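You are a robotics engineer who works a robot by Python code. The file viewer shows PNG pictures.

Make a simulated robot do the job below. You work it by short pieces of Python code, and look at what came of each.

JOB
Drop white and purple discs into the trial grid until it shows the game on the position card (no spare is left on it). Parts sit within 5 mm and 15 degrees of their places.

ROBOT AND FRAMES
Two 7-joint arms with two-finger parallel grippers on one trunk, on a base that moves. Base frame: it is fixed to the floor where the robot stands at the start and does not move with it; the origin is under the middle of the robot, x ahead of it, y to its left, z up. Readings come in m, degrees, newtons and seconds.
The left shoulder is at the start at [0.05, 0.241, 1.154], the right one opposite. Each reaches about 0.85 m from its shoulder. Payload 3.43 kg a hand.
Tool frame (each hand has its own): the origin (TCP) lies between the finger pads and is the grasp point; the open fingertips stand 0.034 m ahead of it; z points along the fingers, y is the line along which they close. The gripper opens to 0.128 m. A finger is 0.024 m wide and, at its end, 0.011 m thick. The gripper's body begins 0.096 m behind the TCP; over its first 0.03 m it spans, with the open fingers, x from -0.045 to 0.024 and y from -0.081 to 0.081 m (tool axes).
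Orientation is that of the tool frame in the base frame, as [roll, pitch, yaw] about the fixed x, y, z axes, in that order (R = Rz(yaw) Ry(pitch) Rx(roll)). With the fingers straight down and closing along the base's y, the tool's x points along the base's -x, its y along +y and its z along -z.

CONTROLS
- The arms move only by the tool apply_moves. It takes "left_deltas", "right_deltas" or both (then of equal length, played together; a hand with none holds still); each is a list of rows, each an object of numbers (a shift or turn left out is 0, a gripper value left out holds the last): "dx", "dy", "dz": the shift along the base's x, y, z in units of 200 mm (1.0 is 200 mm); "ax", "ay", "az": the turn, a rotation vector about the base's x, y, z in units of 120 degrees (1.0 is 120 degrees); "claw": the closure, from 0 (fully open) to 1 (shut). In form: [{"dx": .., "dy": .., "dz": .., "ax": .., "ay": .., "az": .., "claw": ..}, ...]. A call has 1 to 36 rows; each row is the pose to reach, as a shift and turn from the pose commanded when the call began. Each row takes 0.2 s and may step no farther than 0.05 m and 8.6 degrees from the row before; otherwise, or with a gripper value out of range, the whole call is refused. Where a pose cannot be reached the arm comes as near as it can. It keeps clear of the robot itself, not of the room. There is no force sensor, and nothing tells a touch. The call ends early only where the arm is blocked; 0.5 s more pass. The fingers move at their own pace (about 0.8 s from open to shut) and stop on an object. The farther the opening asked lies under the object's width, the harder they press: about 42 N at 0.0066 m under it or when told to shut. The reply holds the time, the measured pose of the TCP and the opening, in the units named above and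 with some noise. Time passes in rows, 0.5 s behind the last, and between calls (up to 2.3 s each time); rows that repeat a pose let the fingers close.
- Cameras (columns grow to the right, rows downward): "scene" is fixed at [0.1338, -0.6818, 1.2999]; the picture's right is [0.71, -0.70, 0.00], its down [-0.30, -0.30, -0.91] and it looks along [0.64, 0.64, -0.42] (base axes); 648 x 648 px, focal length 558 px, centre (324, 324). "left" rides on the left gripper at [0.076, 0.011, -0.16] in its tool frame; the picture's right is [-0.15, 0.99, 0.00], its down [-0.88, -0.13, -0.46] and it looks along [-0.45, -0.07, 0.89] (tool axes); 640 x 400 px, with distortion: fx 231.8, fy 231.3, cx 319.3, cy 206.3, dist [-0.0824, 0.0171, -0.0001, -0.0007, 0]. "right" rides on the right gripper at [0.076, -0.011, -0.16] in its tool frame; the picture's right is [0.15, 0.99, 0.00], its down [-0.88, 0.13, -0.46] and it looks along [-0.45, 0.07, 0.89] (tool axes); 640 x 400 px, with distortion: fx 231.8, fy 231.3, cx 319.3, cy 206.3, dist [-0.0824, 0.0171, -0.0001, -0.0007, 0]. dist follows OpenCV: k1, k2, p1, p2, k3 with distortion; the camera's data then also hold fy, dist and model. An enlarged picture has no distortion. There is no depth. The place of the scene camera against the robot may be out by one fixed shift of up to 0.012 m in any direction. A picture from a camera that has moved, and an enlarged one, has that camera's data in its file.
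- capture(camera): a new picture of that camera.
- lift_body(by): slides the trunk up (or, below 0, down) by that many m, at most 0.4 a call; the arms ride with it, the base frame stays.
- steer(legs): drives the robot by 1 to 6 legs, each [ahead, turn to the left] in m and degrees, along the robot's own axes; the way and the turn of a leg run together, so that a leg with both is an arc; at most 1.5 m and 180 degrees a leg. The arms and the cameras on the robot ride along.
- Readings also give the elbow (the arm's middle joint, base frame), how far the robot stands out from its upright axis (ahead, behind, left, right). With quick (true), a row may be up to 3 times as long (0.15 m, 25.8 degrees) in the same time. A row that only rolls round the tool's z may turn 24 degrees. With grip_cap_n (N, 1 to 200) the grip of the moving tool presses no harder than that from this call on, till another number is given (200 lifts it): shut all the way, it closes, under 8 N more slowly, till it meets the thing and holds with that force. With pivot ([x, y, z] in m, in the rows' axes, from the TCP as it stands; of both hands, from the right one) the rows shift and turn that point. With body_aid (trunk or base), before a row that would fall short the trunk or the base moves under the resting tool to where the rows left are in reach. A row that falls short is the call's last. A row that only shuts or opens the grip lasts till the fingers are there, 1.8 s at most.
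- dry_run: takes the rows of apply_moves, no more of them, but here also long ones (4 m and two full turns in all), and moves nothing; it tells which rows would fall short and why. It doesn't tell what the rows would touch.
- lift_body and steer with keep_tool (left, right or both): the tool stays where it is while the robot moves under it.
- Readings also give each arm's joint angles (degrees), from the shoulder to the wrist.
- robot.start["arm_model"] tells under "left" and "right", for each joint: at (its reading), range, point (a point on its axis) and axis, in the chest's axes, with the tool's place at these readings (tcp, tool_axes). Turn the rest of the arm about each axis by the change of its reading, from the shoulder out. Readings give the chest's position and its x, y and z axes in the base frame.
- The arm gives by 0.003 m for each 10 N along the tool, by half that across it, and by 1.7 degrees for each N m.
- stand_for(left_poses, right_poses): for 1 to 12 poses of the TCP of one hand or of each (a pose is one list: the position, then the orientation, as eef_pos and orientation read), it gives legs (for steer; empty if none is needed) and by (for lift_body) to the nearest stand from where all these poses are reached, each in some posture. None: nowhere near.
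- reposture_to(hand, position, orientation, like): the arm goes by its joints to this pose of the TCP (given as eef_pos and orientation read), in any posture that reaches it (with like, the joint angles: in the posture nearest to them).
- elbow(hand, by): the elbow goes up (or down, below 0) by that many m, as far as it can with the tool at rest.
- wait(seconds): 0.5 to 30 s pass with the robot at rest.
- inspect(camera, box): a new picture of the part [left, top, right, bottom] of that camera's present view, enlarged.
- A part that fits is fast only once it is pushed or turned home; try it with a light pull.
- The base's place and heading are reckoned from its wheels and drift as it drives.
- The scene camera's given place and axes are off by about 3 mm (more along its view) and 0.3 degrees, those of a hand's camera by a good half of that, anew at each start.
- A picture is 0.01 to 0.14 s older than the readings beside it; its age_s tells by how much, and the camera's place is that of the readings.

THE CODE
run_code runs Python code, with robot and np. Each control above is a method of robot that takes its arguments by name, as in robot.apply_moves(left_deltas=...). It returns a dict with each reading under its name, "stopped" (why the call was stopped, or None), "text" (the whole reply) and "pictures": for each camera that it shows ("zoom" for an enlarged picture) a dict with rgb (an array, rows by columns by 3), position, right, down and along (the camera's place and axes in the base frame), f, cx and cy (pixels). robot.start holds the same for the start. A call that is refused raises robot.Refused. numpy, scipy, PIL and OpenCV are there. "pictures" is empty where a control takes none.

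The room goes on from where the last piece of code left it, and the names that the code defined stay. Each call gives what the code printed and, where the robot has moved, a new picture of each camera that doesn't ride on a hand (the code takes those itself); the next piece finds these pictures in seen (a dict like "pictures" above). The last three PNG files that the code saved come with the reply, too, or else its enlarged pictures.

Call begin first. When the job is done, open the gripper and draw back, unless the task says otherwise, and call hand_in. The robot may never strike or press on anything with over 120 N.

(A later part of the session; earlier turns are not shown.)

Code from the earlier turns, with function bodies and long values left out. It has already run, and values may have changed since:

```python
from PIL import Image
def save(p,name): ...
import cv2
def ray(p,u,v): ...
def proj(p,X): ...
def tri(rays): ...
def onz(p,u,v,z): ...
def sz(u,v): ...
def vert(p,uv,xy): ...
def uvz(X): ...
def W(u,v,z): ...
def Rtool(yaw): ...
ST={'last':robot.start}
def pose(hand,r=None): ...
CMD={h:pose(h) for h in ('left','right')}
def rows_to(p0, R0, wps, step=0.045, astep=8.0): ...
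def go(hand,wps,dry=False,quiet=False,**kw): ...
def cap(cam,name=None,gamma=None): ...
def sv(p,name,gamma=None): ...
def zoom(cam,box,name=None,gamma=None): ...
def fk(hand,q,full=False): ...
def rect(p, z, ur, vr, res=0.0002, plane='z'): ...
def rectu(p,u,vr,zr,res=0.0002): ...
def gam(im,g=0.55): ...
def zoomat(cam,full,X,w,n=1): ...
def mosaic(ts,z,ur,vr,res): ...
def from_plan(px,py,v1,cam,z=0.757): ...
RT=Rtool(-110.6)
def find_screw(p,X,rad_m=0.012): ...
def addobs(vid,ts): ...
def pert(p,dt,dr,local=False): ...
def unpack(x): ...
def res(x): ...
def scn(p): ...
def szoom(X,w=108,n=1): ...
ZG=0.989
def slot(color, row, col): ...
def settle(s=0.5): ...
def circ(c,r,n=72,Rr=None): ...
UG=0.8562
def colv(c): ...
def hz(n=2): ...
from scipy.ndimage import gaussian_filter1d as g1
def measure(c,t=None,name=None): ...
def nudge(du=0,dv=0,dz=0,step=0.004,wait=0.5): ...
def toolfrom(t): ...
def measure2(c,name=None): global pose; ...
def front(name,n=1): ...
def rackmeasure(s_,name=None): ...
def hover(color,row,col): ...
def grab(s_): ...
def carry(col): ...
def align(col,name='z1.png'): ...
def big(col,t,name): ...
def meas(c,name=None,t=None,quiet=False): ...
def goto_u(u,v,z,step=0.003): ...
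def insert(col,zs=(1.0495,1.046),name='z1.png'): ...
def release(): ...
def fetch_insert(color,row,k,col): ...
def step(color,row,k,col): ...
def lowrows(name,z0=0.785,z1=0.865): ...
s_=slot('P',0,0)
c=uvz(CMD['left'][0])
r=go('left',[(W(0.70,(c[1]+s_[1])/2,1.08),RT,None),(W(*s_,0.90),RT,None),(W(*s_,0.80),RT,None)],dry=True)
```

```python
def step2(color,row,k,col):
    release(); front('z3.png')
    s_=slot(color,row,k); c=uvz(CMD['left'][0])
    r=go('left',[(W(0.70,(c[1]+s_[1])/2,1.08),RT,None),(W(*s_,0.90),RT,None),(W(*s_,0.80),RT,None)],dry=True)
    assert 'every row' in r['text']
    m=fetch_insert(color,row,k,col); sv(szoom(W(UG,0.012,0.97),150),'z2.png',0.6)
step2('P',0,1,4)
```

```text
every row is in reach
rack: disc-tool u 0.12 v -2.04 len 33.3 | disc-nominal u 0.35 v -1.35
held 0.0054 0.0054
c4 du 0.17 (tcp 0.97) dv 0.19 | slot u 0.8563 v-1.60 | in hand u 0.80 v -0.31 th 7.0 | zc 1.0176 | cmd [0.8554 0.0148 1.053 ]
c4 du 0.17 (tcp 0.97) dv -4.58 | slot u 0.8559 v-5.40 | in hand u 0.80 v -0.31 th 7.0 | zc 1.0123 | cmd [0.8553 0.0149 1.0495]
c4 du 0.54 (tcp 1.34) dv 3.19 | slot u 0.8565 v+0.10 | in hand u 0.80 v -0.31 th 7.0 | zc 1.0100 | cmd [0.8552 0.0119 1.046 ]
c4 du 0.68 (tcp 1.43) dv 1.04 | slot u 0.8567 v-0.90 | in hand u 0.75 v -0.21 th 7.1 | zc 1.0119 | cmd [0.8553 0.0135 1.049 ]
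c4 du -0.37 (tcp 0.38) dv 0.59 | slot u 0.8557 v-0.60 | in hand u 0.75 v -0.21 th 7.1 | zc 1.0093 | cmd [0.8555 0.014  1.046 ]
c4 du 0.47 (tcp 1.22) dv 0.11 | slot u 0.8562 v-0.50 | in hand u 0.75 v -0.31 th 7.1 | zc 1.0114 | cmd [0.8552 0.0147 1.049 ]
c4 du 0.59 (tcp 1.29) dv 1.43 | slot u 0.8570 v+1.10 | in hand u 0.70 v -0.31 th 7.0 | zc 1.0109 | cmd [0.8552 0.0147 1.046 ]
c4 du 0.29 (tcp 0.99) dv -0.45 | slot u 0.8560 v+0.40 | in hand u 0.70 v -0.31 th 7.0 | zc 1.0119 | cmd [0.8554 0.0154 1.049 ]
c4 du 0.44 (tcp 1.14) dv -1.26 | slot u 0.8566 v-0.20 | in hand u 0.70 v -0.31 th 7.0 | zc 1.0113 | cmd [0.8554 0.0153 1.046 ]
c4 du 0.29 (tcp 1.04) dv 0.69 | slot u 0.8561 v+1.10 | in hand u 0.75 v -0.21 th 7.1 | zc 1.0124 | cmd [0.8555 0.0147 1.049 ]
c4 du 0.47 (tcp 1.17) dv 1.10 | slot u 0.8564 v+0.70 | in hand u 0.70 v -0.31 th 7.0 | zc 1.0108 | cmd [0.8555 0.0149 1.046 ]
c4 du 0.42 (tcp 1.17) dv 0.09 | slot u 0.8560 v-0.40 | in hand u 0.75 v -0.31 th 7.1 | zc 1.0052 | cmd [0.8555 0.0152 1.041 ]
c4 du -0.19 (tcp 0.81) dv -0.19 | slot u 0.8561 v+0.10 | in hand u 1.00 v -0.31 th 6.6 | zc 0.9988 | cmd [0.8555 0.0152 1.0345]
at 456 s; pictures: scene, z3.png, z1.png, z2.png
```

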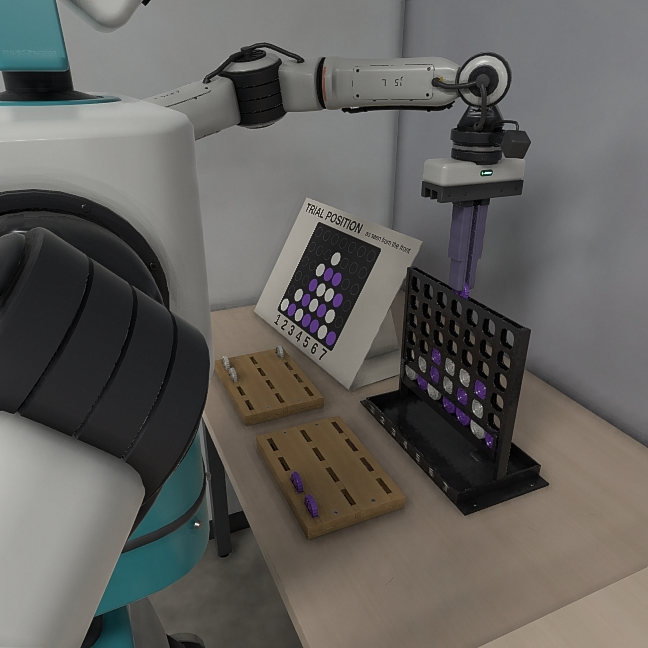

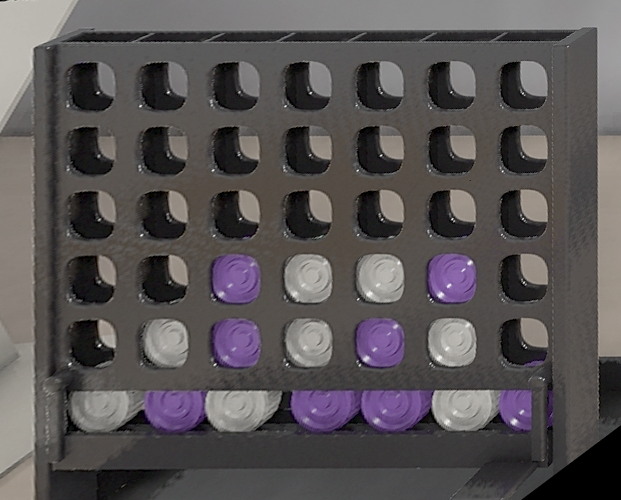

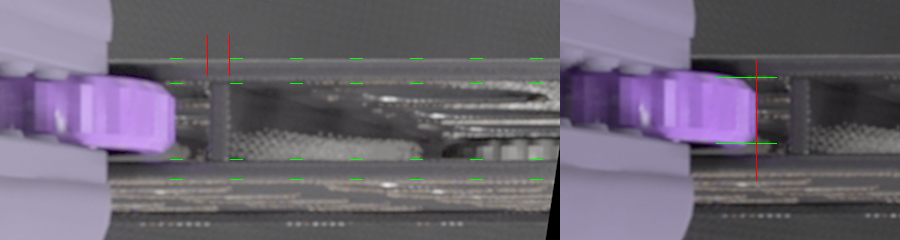

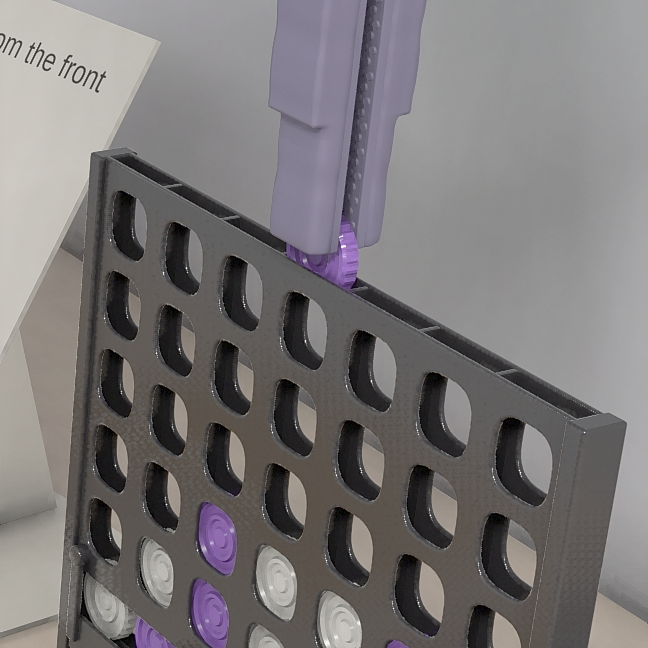

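```python
print(ST['last']['chest position'],ST['last']['robot x, y, heading'])
_meas=meas
def meas(c,name=None,t=None,quiet=False):
    m=_meas(c,name,t,True); vc=colv(c)
    ur=(UG-0.015,UG+0.015); vr=(vc-0.06,vc+0.01)
    g=rect(m['t'],ZG,ur,vr,0.0001)[...,1].astype(float); yc=int((ur[1]-m['us'])/0.0001)
    D=g1(g1(np.log(g+5),1.5,axis=1,order=1),2,axis=0)[yc-30:yc+30]
    e=np.clip(np.abs(D),0,0.08).mean(0); xs=np.arange(254,296)
    x=xs[np.argmax(e[xs]*e[xs+22])]; vs=vr[1]-(x+11)*0.0001+0.0179
    old=m['dv']; new=old+vs-m['vs']
    if abs(m['vs']-vc+0.0005)>0.002: m['dv']=new; m['vs']=vs
    print('c%d du %.2f (tcp %.2f) dv %.2f (%.2f / %.2f) | in hand u %.2f v %.2f th %.1f | zc %.4f | cmd'%(c,m['du']*1e3,m['dut']*1e3,m['dv']*1e3,old*1e3,new*1e3,m['hu']*1e3,m['hv']*1e3,m['thick']*1e3,m['cu'][2]),uvz(CMD['left'][0]))
    return m
meas(4)
step2('W',0,1,3)
```

```text
[0.2287, -0.2322, 1.1783] [0.2309, -0.2346, -18.3]
c4 du -0.19 (tcp 0.81) dv -0.19 (-0.19 / -0.29) | in hand u 1.00 v -0.31 th 6.6 | zc 0.9988 | cmd [0.8555 0.0152 1.0345]
every row is in reach
rack: disc-tool u 1.48 v -2.01 len 33.1 | disc-nominal u -0.65 v -2.65
held 0.0054 0.0054
c3 du 0.26 (tcp 0.96) dv 0.85 (0.85 / 0.85) | in hand u 0.70 v -1.01 th 7.2 | zc 1.0170 | cmd [0.8554 0.0505 1.053 ]
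c3 du 0.29 (tcp 0.99) dv -0.63 (-0.63 / -0.63) | in hand u 0.70 v -1.01 th 7.2 | zc 1.0136 | cmd [0.8554 0.0514 1.0495]
c3 du 0.50 (tcp 1.20) dv -0.30 (-0.30 / 0.00) | in hand u 0.70 v -1.01 th 7.2 | zc 1.0110 | cmd [0.8554 0.051  1.046 ]
c3 du -0.03 (tcp 0.67) dv -0.21 (-0.21 / -0.21) | in hand u 0.70 v -1.01 th 7.2 | zc 1.0049 | cmd [0.8554 0.0509 1.041 ]
c3 du -0.42 (tcp 0.58) dv 0.45 (0.45 / 0.45) | in hand u 1.00 v -1.00 th 6.6 | zc 0.9996 | cmd [0.8554 0.0509 1.0345]
at 476 s; pictures: scene, z3.png, z1.png, z2.png
```

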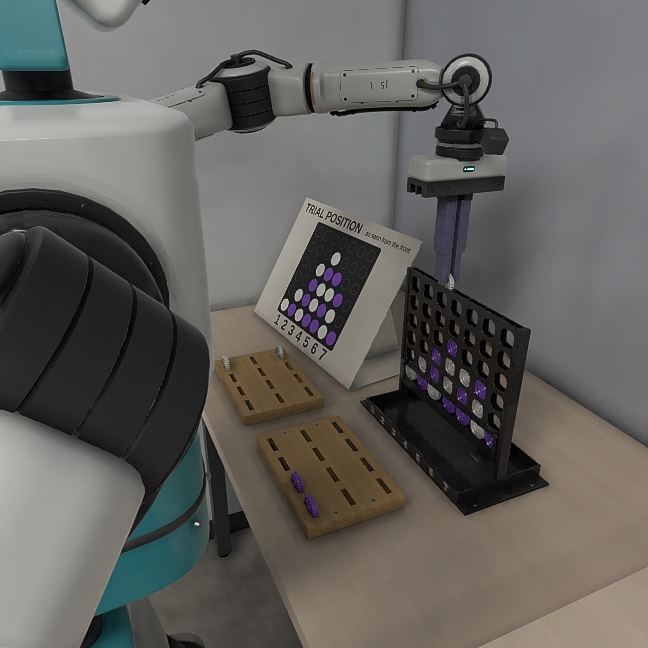

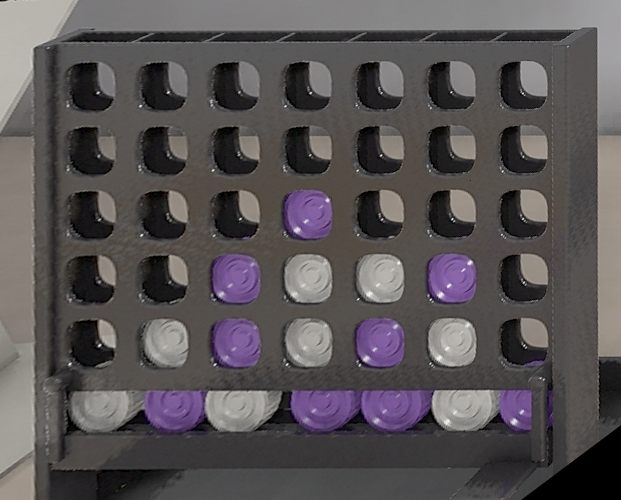

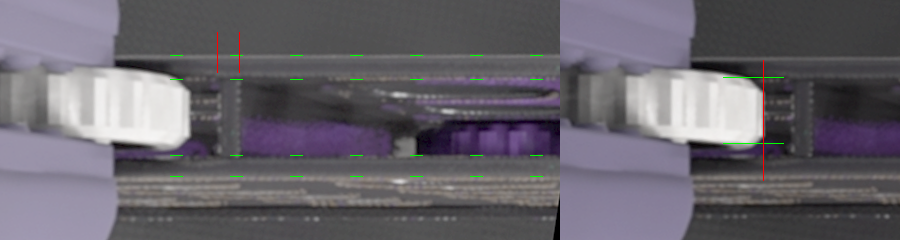

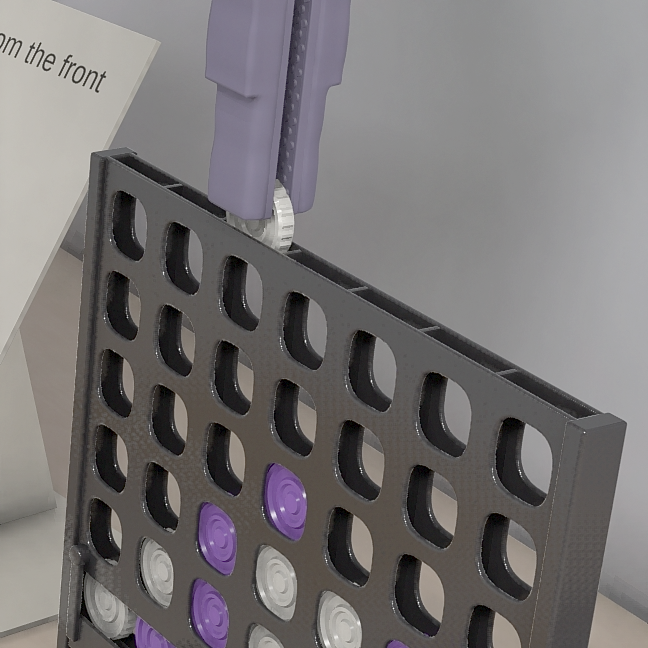

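```python
step2('P',0,2,5)
```

```text
every row is in reach
rack: disc-tool u 1.04 v -2.80 len 33.4 | disc-nominal u -0.45 v -1.80
held 0.0055 0.0055
c5 du 0.70 (tcp 1.40) dv -0.28 (-0.28 / -0.18) | in hand u 0.70 v -0.11 th 7.2 | zc 1.0168 | cmd [ 0.8554 -0.0211  1.053 ]
c5 du -0.52 (tcp 0.13) dv -0.59 (-0.59 / -0.79) | in hand u 0.65 v -0.11 th 7.1 | zc 1.0131 | cmd [ 0.8558 -0.0213  1.0495]
c5 du -0.17 (tcp 0.48) dv 0.27 (0.27 / 0.27) | in hand u 0.65 v -0.11 th 7.1 | zc 1.0091 | cmd [ 0.8553 -0.0217  1.046 ]
c5 du 0.83 (tcp 1.53) dv -0.19 (-0.19 / 0.01) | in hand u 0.70 v -0.11 th 7.2 | zc 1.0123 | cmd [ 0.855  -0.0216  1.049 ]
c5 du -0.15 (tcp 0.55) dv 0.48 (0.48 / 0.48) | in hand u 0.70 v -0.01 th 7.2 | zc 1.0093 | cmd [ 0.8552 -0.0217  1.046 ]
c5 du -0.03 (tcp 0.62) dv 0.31 (0.31 / 0.61) | in hand u 0.65 v -0.11 th 7.1 | zc 1.0123 | cmd [ 0.855  -0.0214  1.049 ]
c5 du 0.86 (tcp 1.56) dv -0.10 (-0.10 / 0.10) | in hand u 0.70 v -0.11 th 7.2 | zc 1.0087 | cmd [ 0.8549 -0.0213  1.046 ]
c5 du 0.94 (tcp 1.64) dv -0.42 (-0.42 / 0.08) | in hand u 0.70 v -0.11 th 7.2 | zc 1.0120 | cmd [ 0.8551 -0.0213  1.049 ]
c5 du 0.34 (tcp 1.04) dv 0.57 (0.57 / 0.47) | in hand u 0.70 v -0.01 th 7.2 | zc 1.0099 | cmd [ 0.8554 -0.0215  1.046 ]
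c5 du 0.01 (tcp 0.71) dv 0.30 (0.30 / 0.30) | in hand u 0.70 v -0.11 th 7.2 | zc 1.0055 | cmd [ 0.8555 -0.0214  1.041 ]
c5 du -0.33 (tcp 0.67) dv -0.27 (-0.27 / -0.17) | in hand u 1.00 v -0.11 th 6.6 | zc 0.9974 | cmd [ 0.8555 -0.0214  1.0345]
at 503 s; pictures: scene, z3.png, z1.png, z2.png
```

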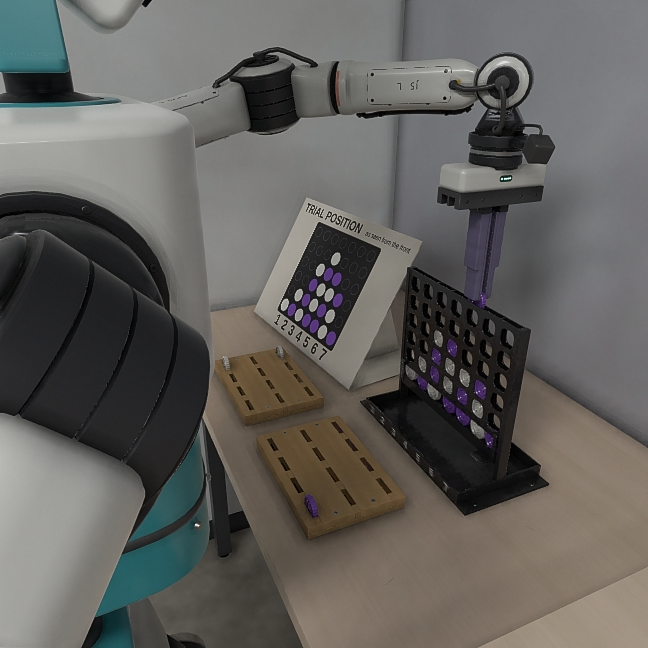

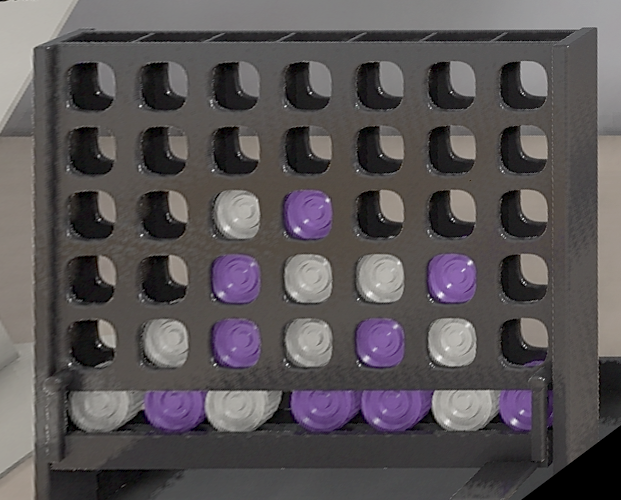

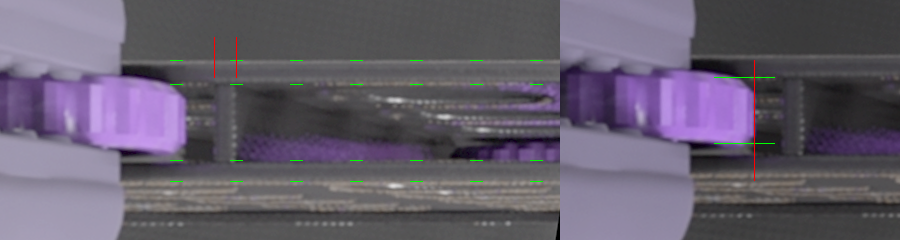

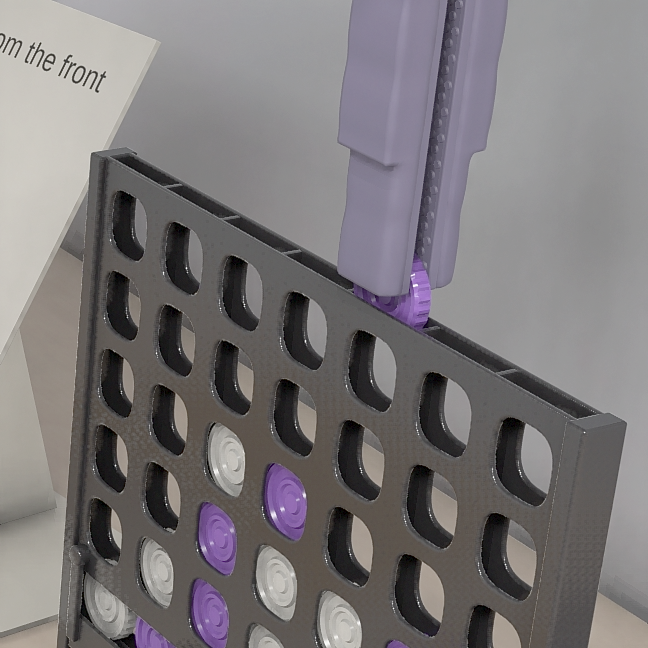

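```python
step2('W',0,0,4)
```

```text
every row is in reach
rack: disc-tool u 0.64 v -1.57 len 33.1 | disc-nominal u -0.05 v -2.15
held 0.0055 0.0055
c4 du -0.23 (tcp 0.52) dv -0.35 (-0.35 / -0.25) | in hand u 0.75 v -0.31 th 7.1 | zc 1.0159 | cmd [0.8554 0.0148 1.053 ]
c4 du 1.16 (tcp 1.96) dv 0.25 (0.25 / 0.75) | in hand u 0.80 v -0.31 th 7.2 | zc 1.0143 | cmd [0.8549 0.0144 1.0495]
c4 du 0.10 (tcp 0.90) dv 0.47 (4.37 / 0.47) | in hand u 0.80 v -0.31 th 7.2 | zc 1.0091 | cmd [0.8554 0.0146 1.046 ]
c4 du -0.31 (tcp 0.49) dv 0.00 (1.10 / 0.00) | in hand u 0.80 v -0.31 th 7.2 | zc 1.0051 | cmd [0.8554 0.0147 1.041 ]
c4 du -0.21 (tcp 0.59) dv 0.37 (0.37 / 0.47) | in hand u 0.80 v -0.31 th 7.2 | zc 0.9988 | cmd [0.8554 0.0147 1.0345]
at 524 s; pictures: scene, z3.png, z1.png, z2.png
```

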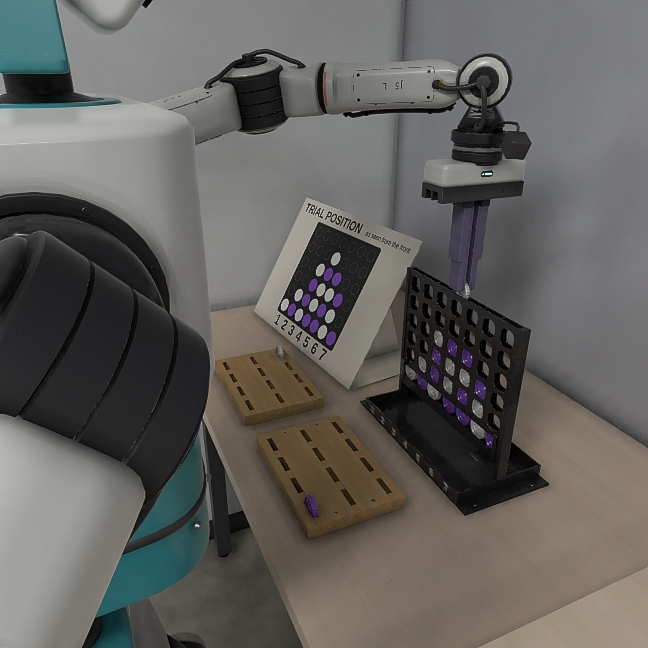

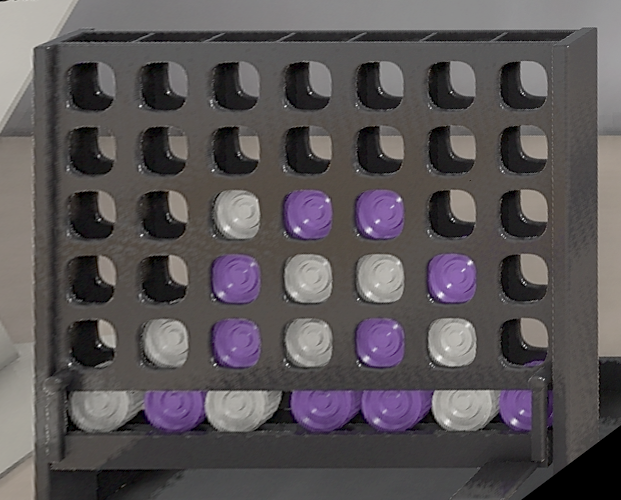

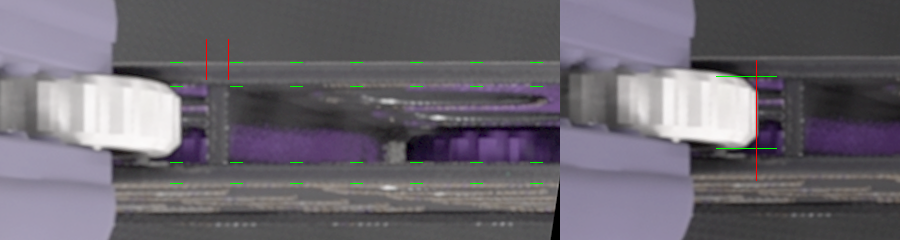

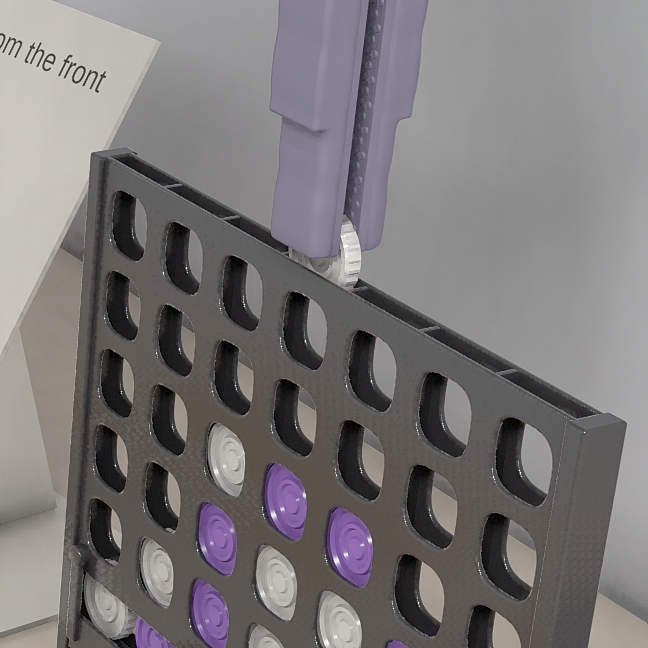

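```python
release()
go('left',[(W(0.855,0.015,1.12),RT,None),(W(0.66,0.16,1.12),RT,0.0)]); settle(2.0)
front('z3.png')
a=np.array(Image.open('z3.png')); b=np.array(Image.open('card.png').resize((523,500)))
Image.fromarray(np.hstack([a[:500],b])).save('z3.png'); lowrows('z2.png',0.785,0.96)
```

```text
left uvz [0.6612 0.1599 1.1204] err [ 1.2303 -0.1295  0.4   ] ang 0.58 w 0.128 J [121.3, 60.8, -93.1, 112.4, -66.4, 106.0, -38.3]
at 530 s; pictures: scene, z3.png, z2.png
```

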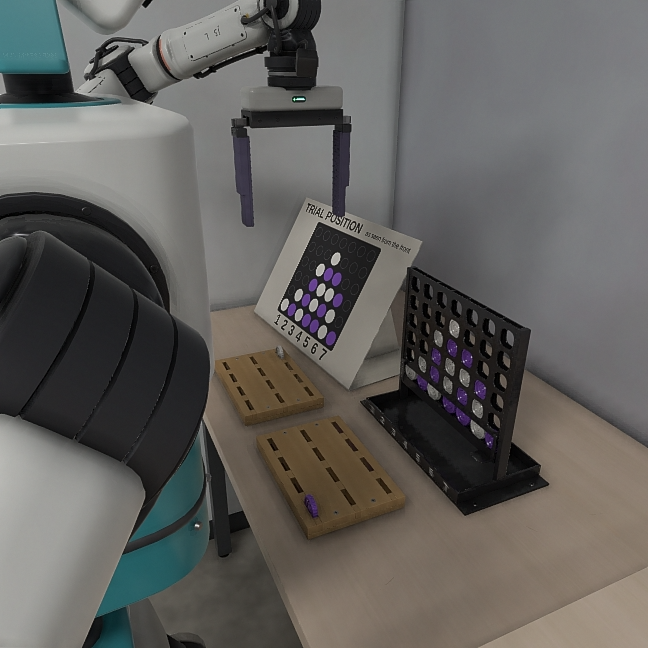

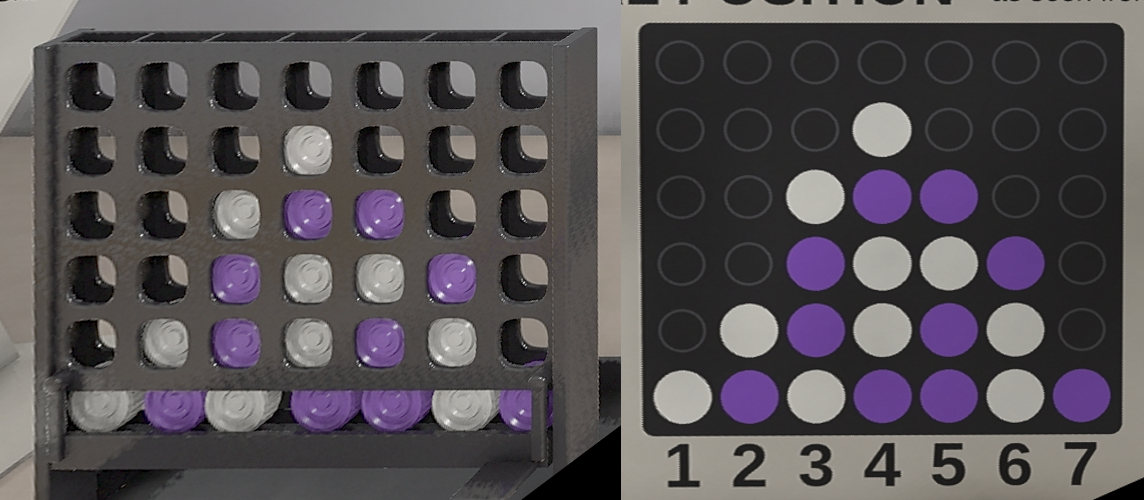

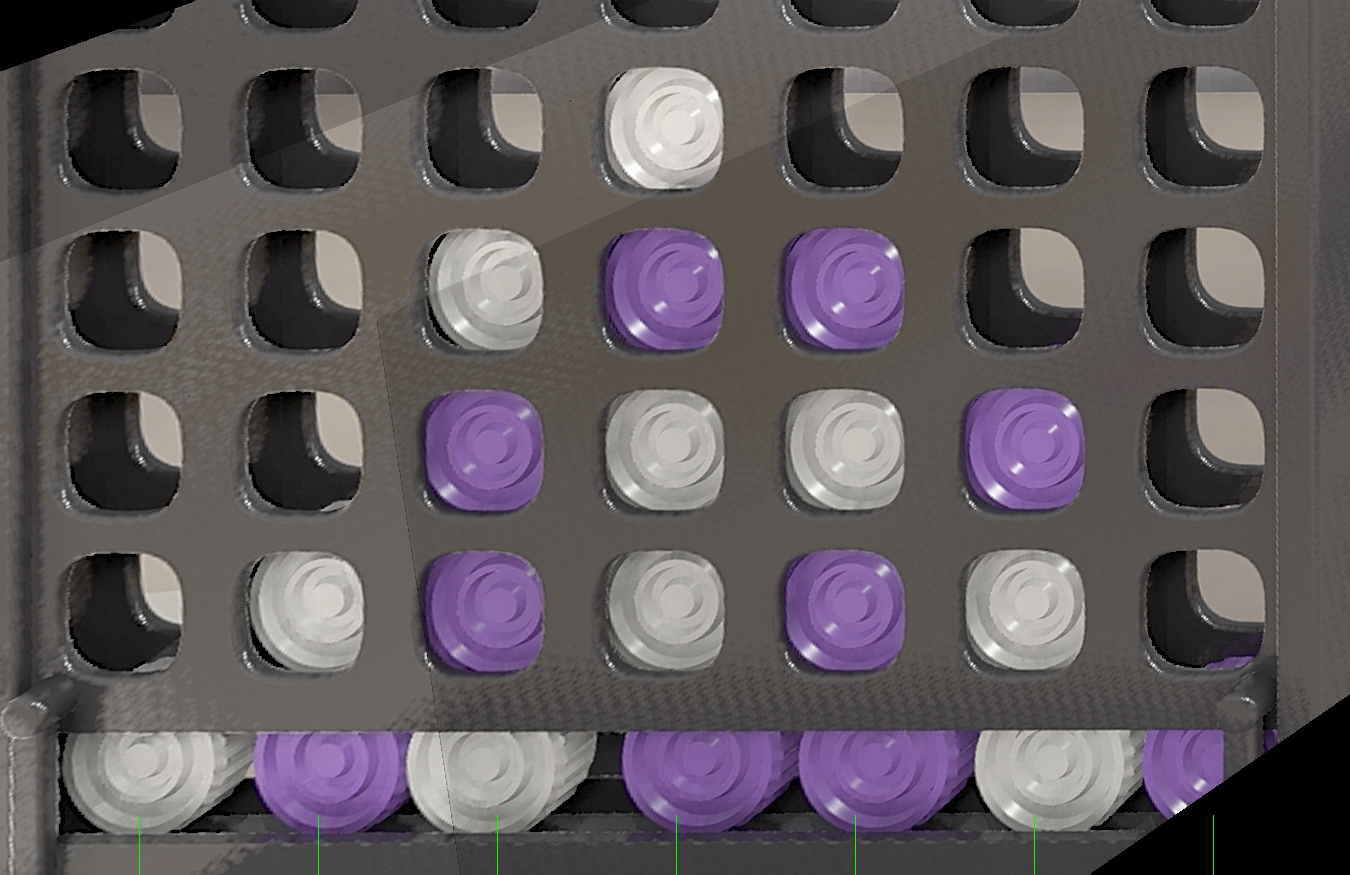

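```python
go('left',[(W(0.64,0.09,0.88),RT,None)]); settle()
F=cap('left')
ts=[zoomat('left',F,W(0.853,v,0.82),150,2) for v in (0.09,0.05,0.015,-0.02,-0.06)]
out=None
for t in ts:
    im=rectu(t,0.853,(-0.12,0.15),(0.785,0.865),0.0002); mk=cv2.erode((im.max(2)>0).astype(np.uint8),np.ones((7,7)))>0
    if out is None: out=np.zeros_like(im)
    out[mk]=im[mk]
out=gam(out,0.55).copy()
for c in range(1,8):
    x=int((0.15-colv(c))/0.0002); cv2.line(out,(x,0),(x,60),(0,255,0),1); cv2.line(out,(x,340),(x,400),(0,255,0),1)
Image.fromarray(out).save('z1.png')
r=go('left',[(W(0.66,0.16,1.12),RT,0.0)]); r=settle(); print(r['text'])
```

```text
left uvz [0.6382 0.089  0.8804] err [-1.8193 -0.9688  0.4   ] ang 0.47 w 0.128 J [96.4, 54.3, -109.2, 126.9, -95.7, 76.6, -20.2]
left uvz [0.6606 0.1594 1.123 ] err [ 0.5518 -0.5981  3.    ] ang 0.37 w 0.128 J [121.5, 60.4, -92.6, 111.7, -65.9, 106.7, -38.3]
clock: 534.7
left_eef_pos: [0.6738, -0.0833, 1.1211]
left_orientation: [-179.8, 0.2, -110.9]
left_width: 0.128
left_joint angles: [121.4, 60.4, -92.7, 111.8, -66.0, 106.7, -38.2]
left_elbow: [0.5715, 0.1832, 1.2646]
right_eef_pos: [0.2009, -0.6421, 0.5396]
right_orientation: [179.8, -0.1, 162.2]
right_width: 0.0129
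right_joint angles: [-45.4, 33.5, -0.8, 97.3, 29.6, -50.4, 5.8]
right_elbow: [-0.0136, -0.5878, 0.9787]
trunk travel left (down, up): [-0.345, 0.056]
robot x, y, heading: [0.2309, -0.2346, -18.3]
stands out: [0.458, 0.28, 0.564, 0.474]
chest position: [0.2298, -0.2324, 1.1766]
chest axes: [[0.9507, -0.3102, 0.0], [0.3102, 0.9507, 0.0], [0.0, 0.0, 1.0]]
at 535 s; pictures: scene, z1.png
```

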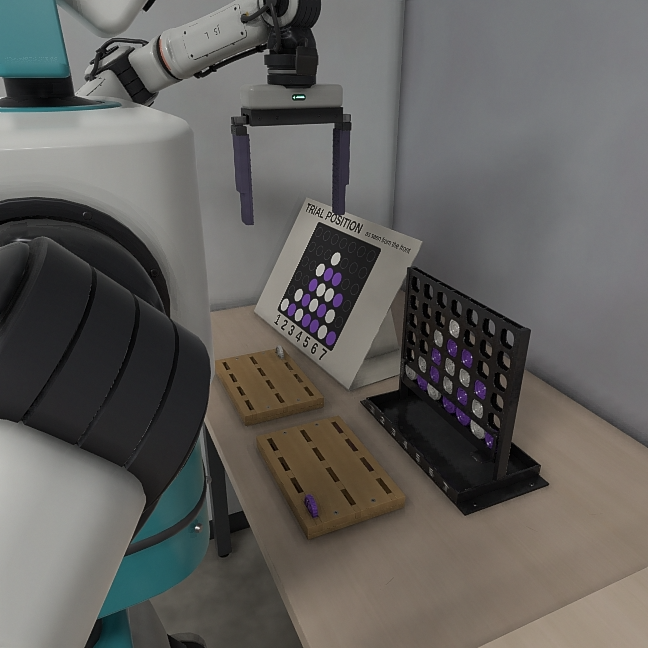

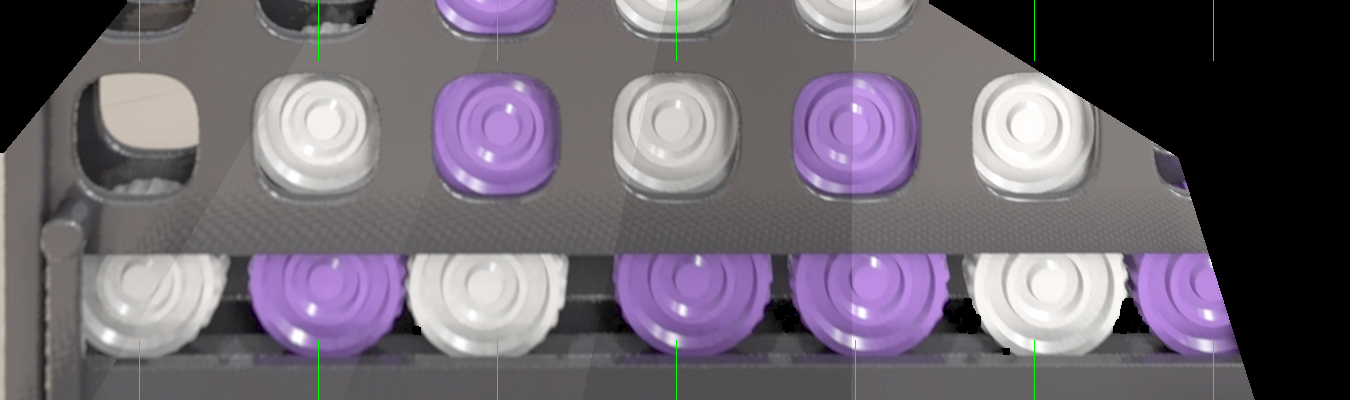

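Request:
hand_in()

```text
Handed in.
```

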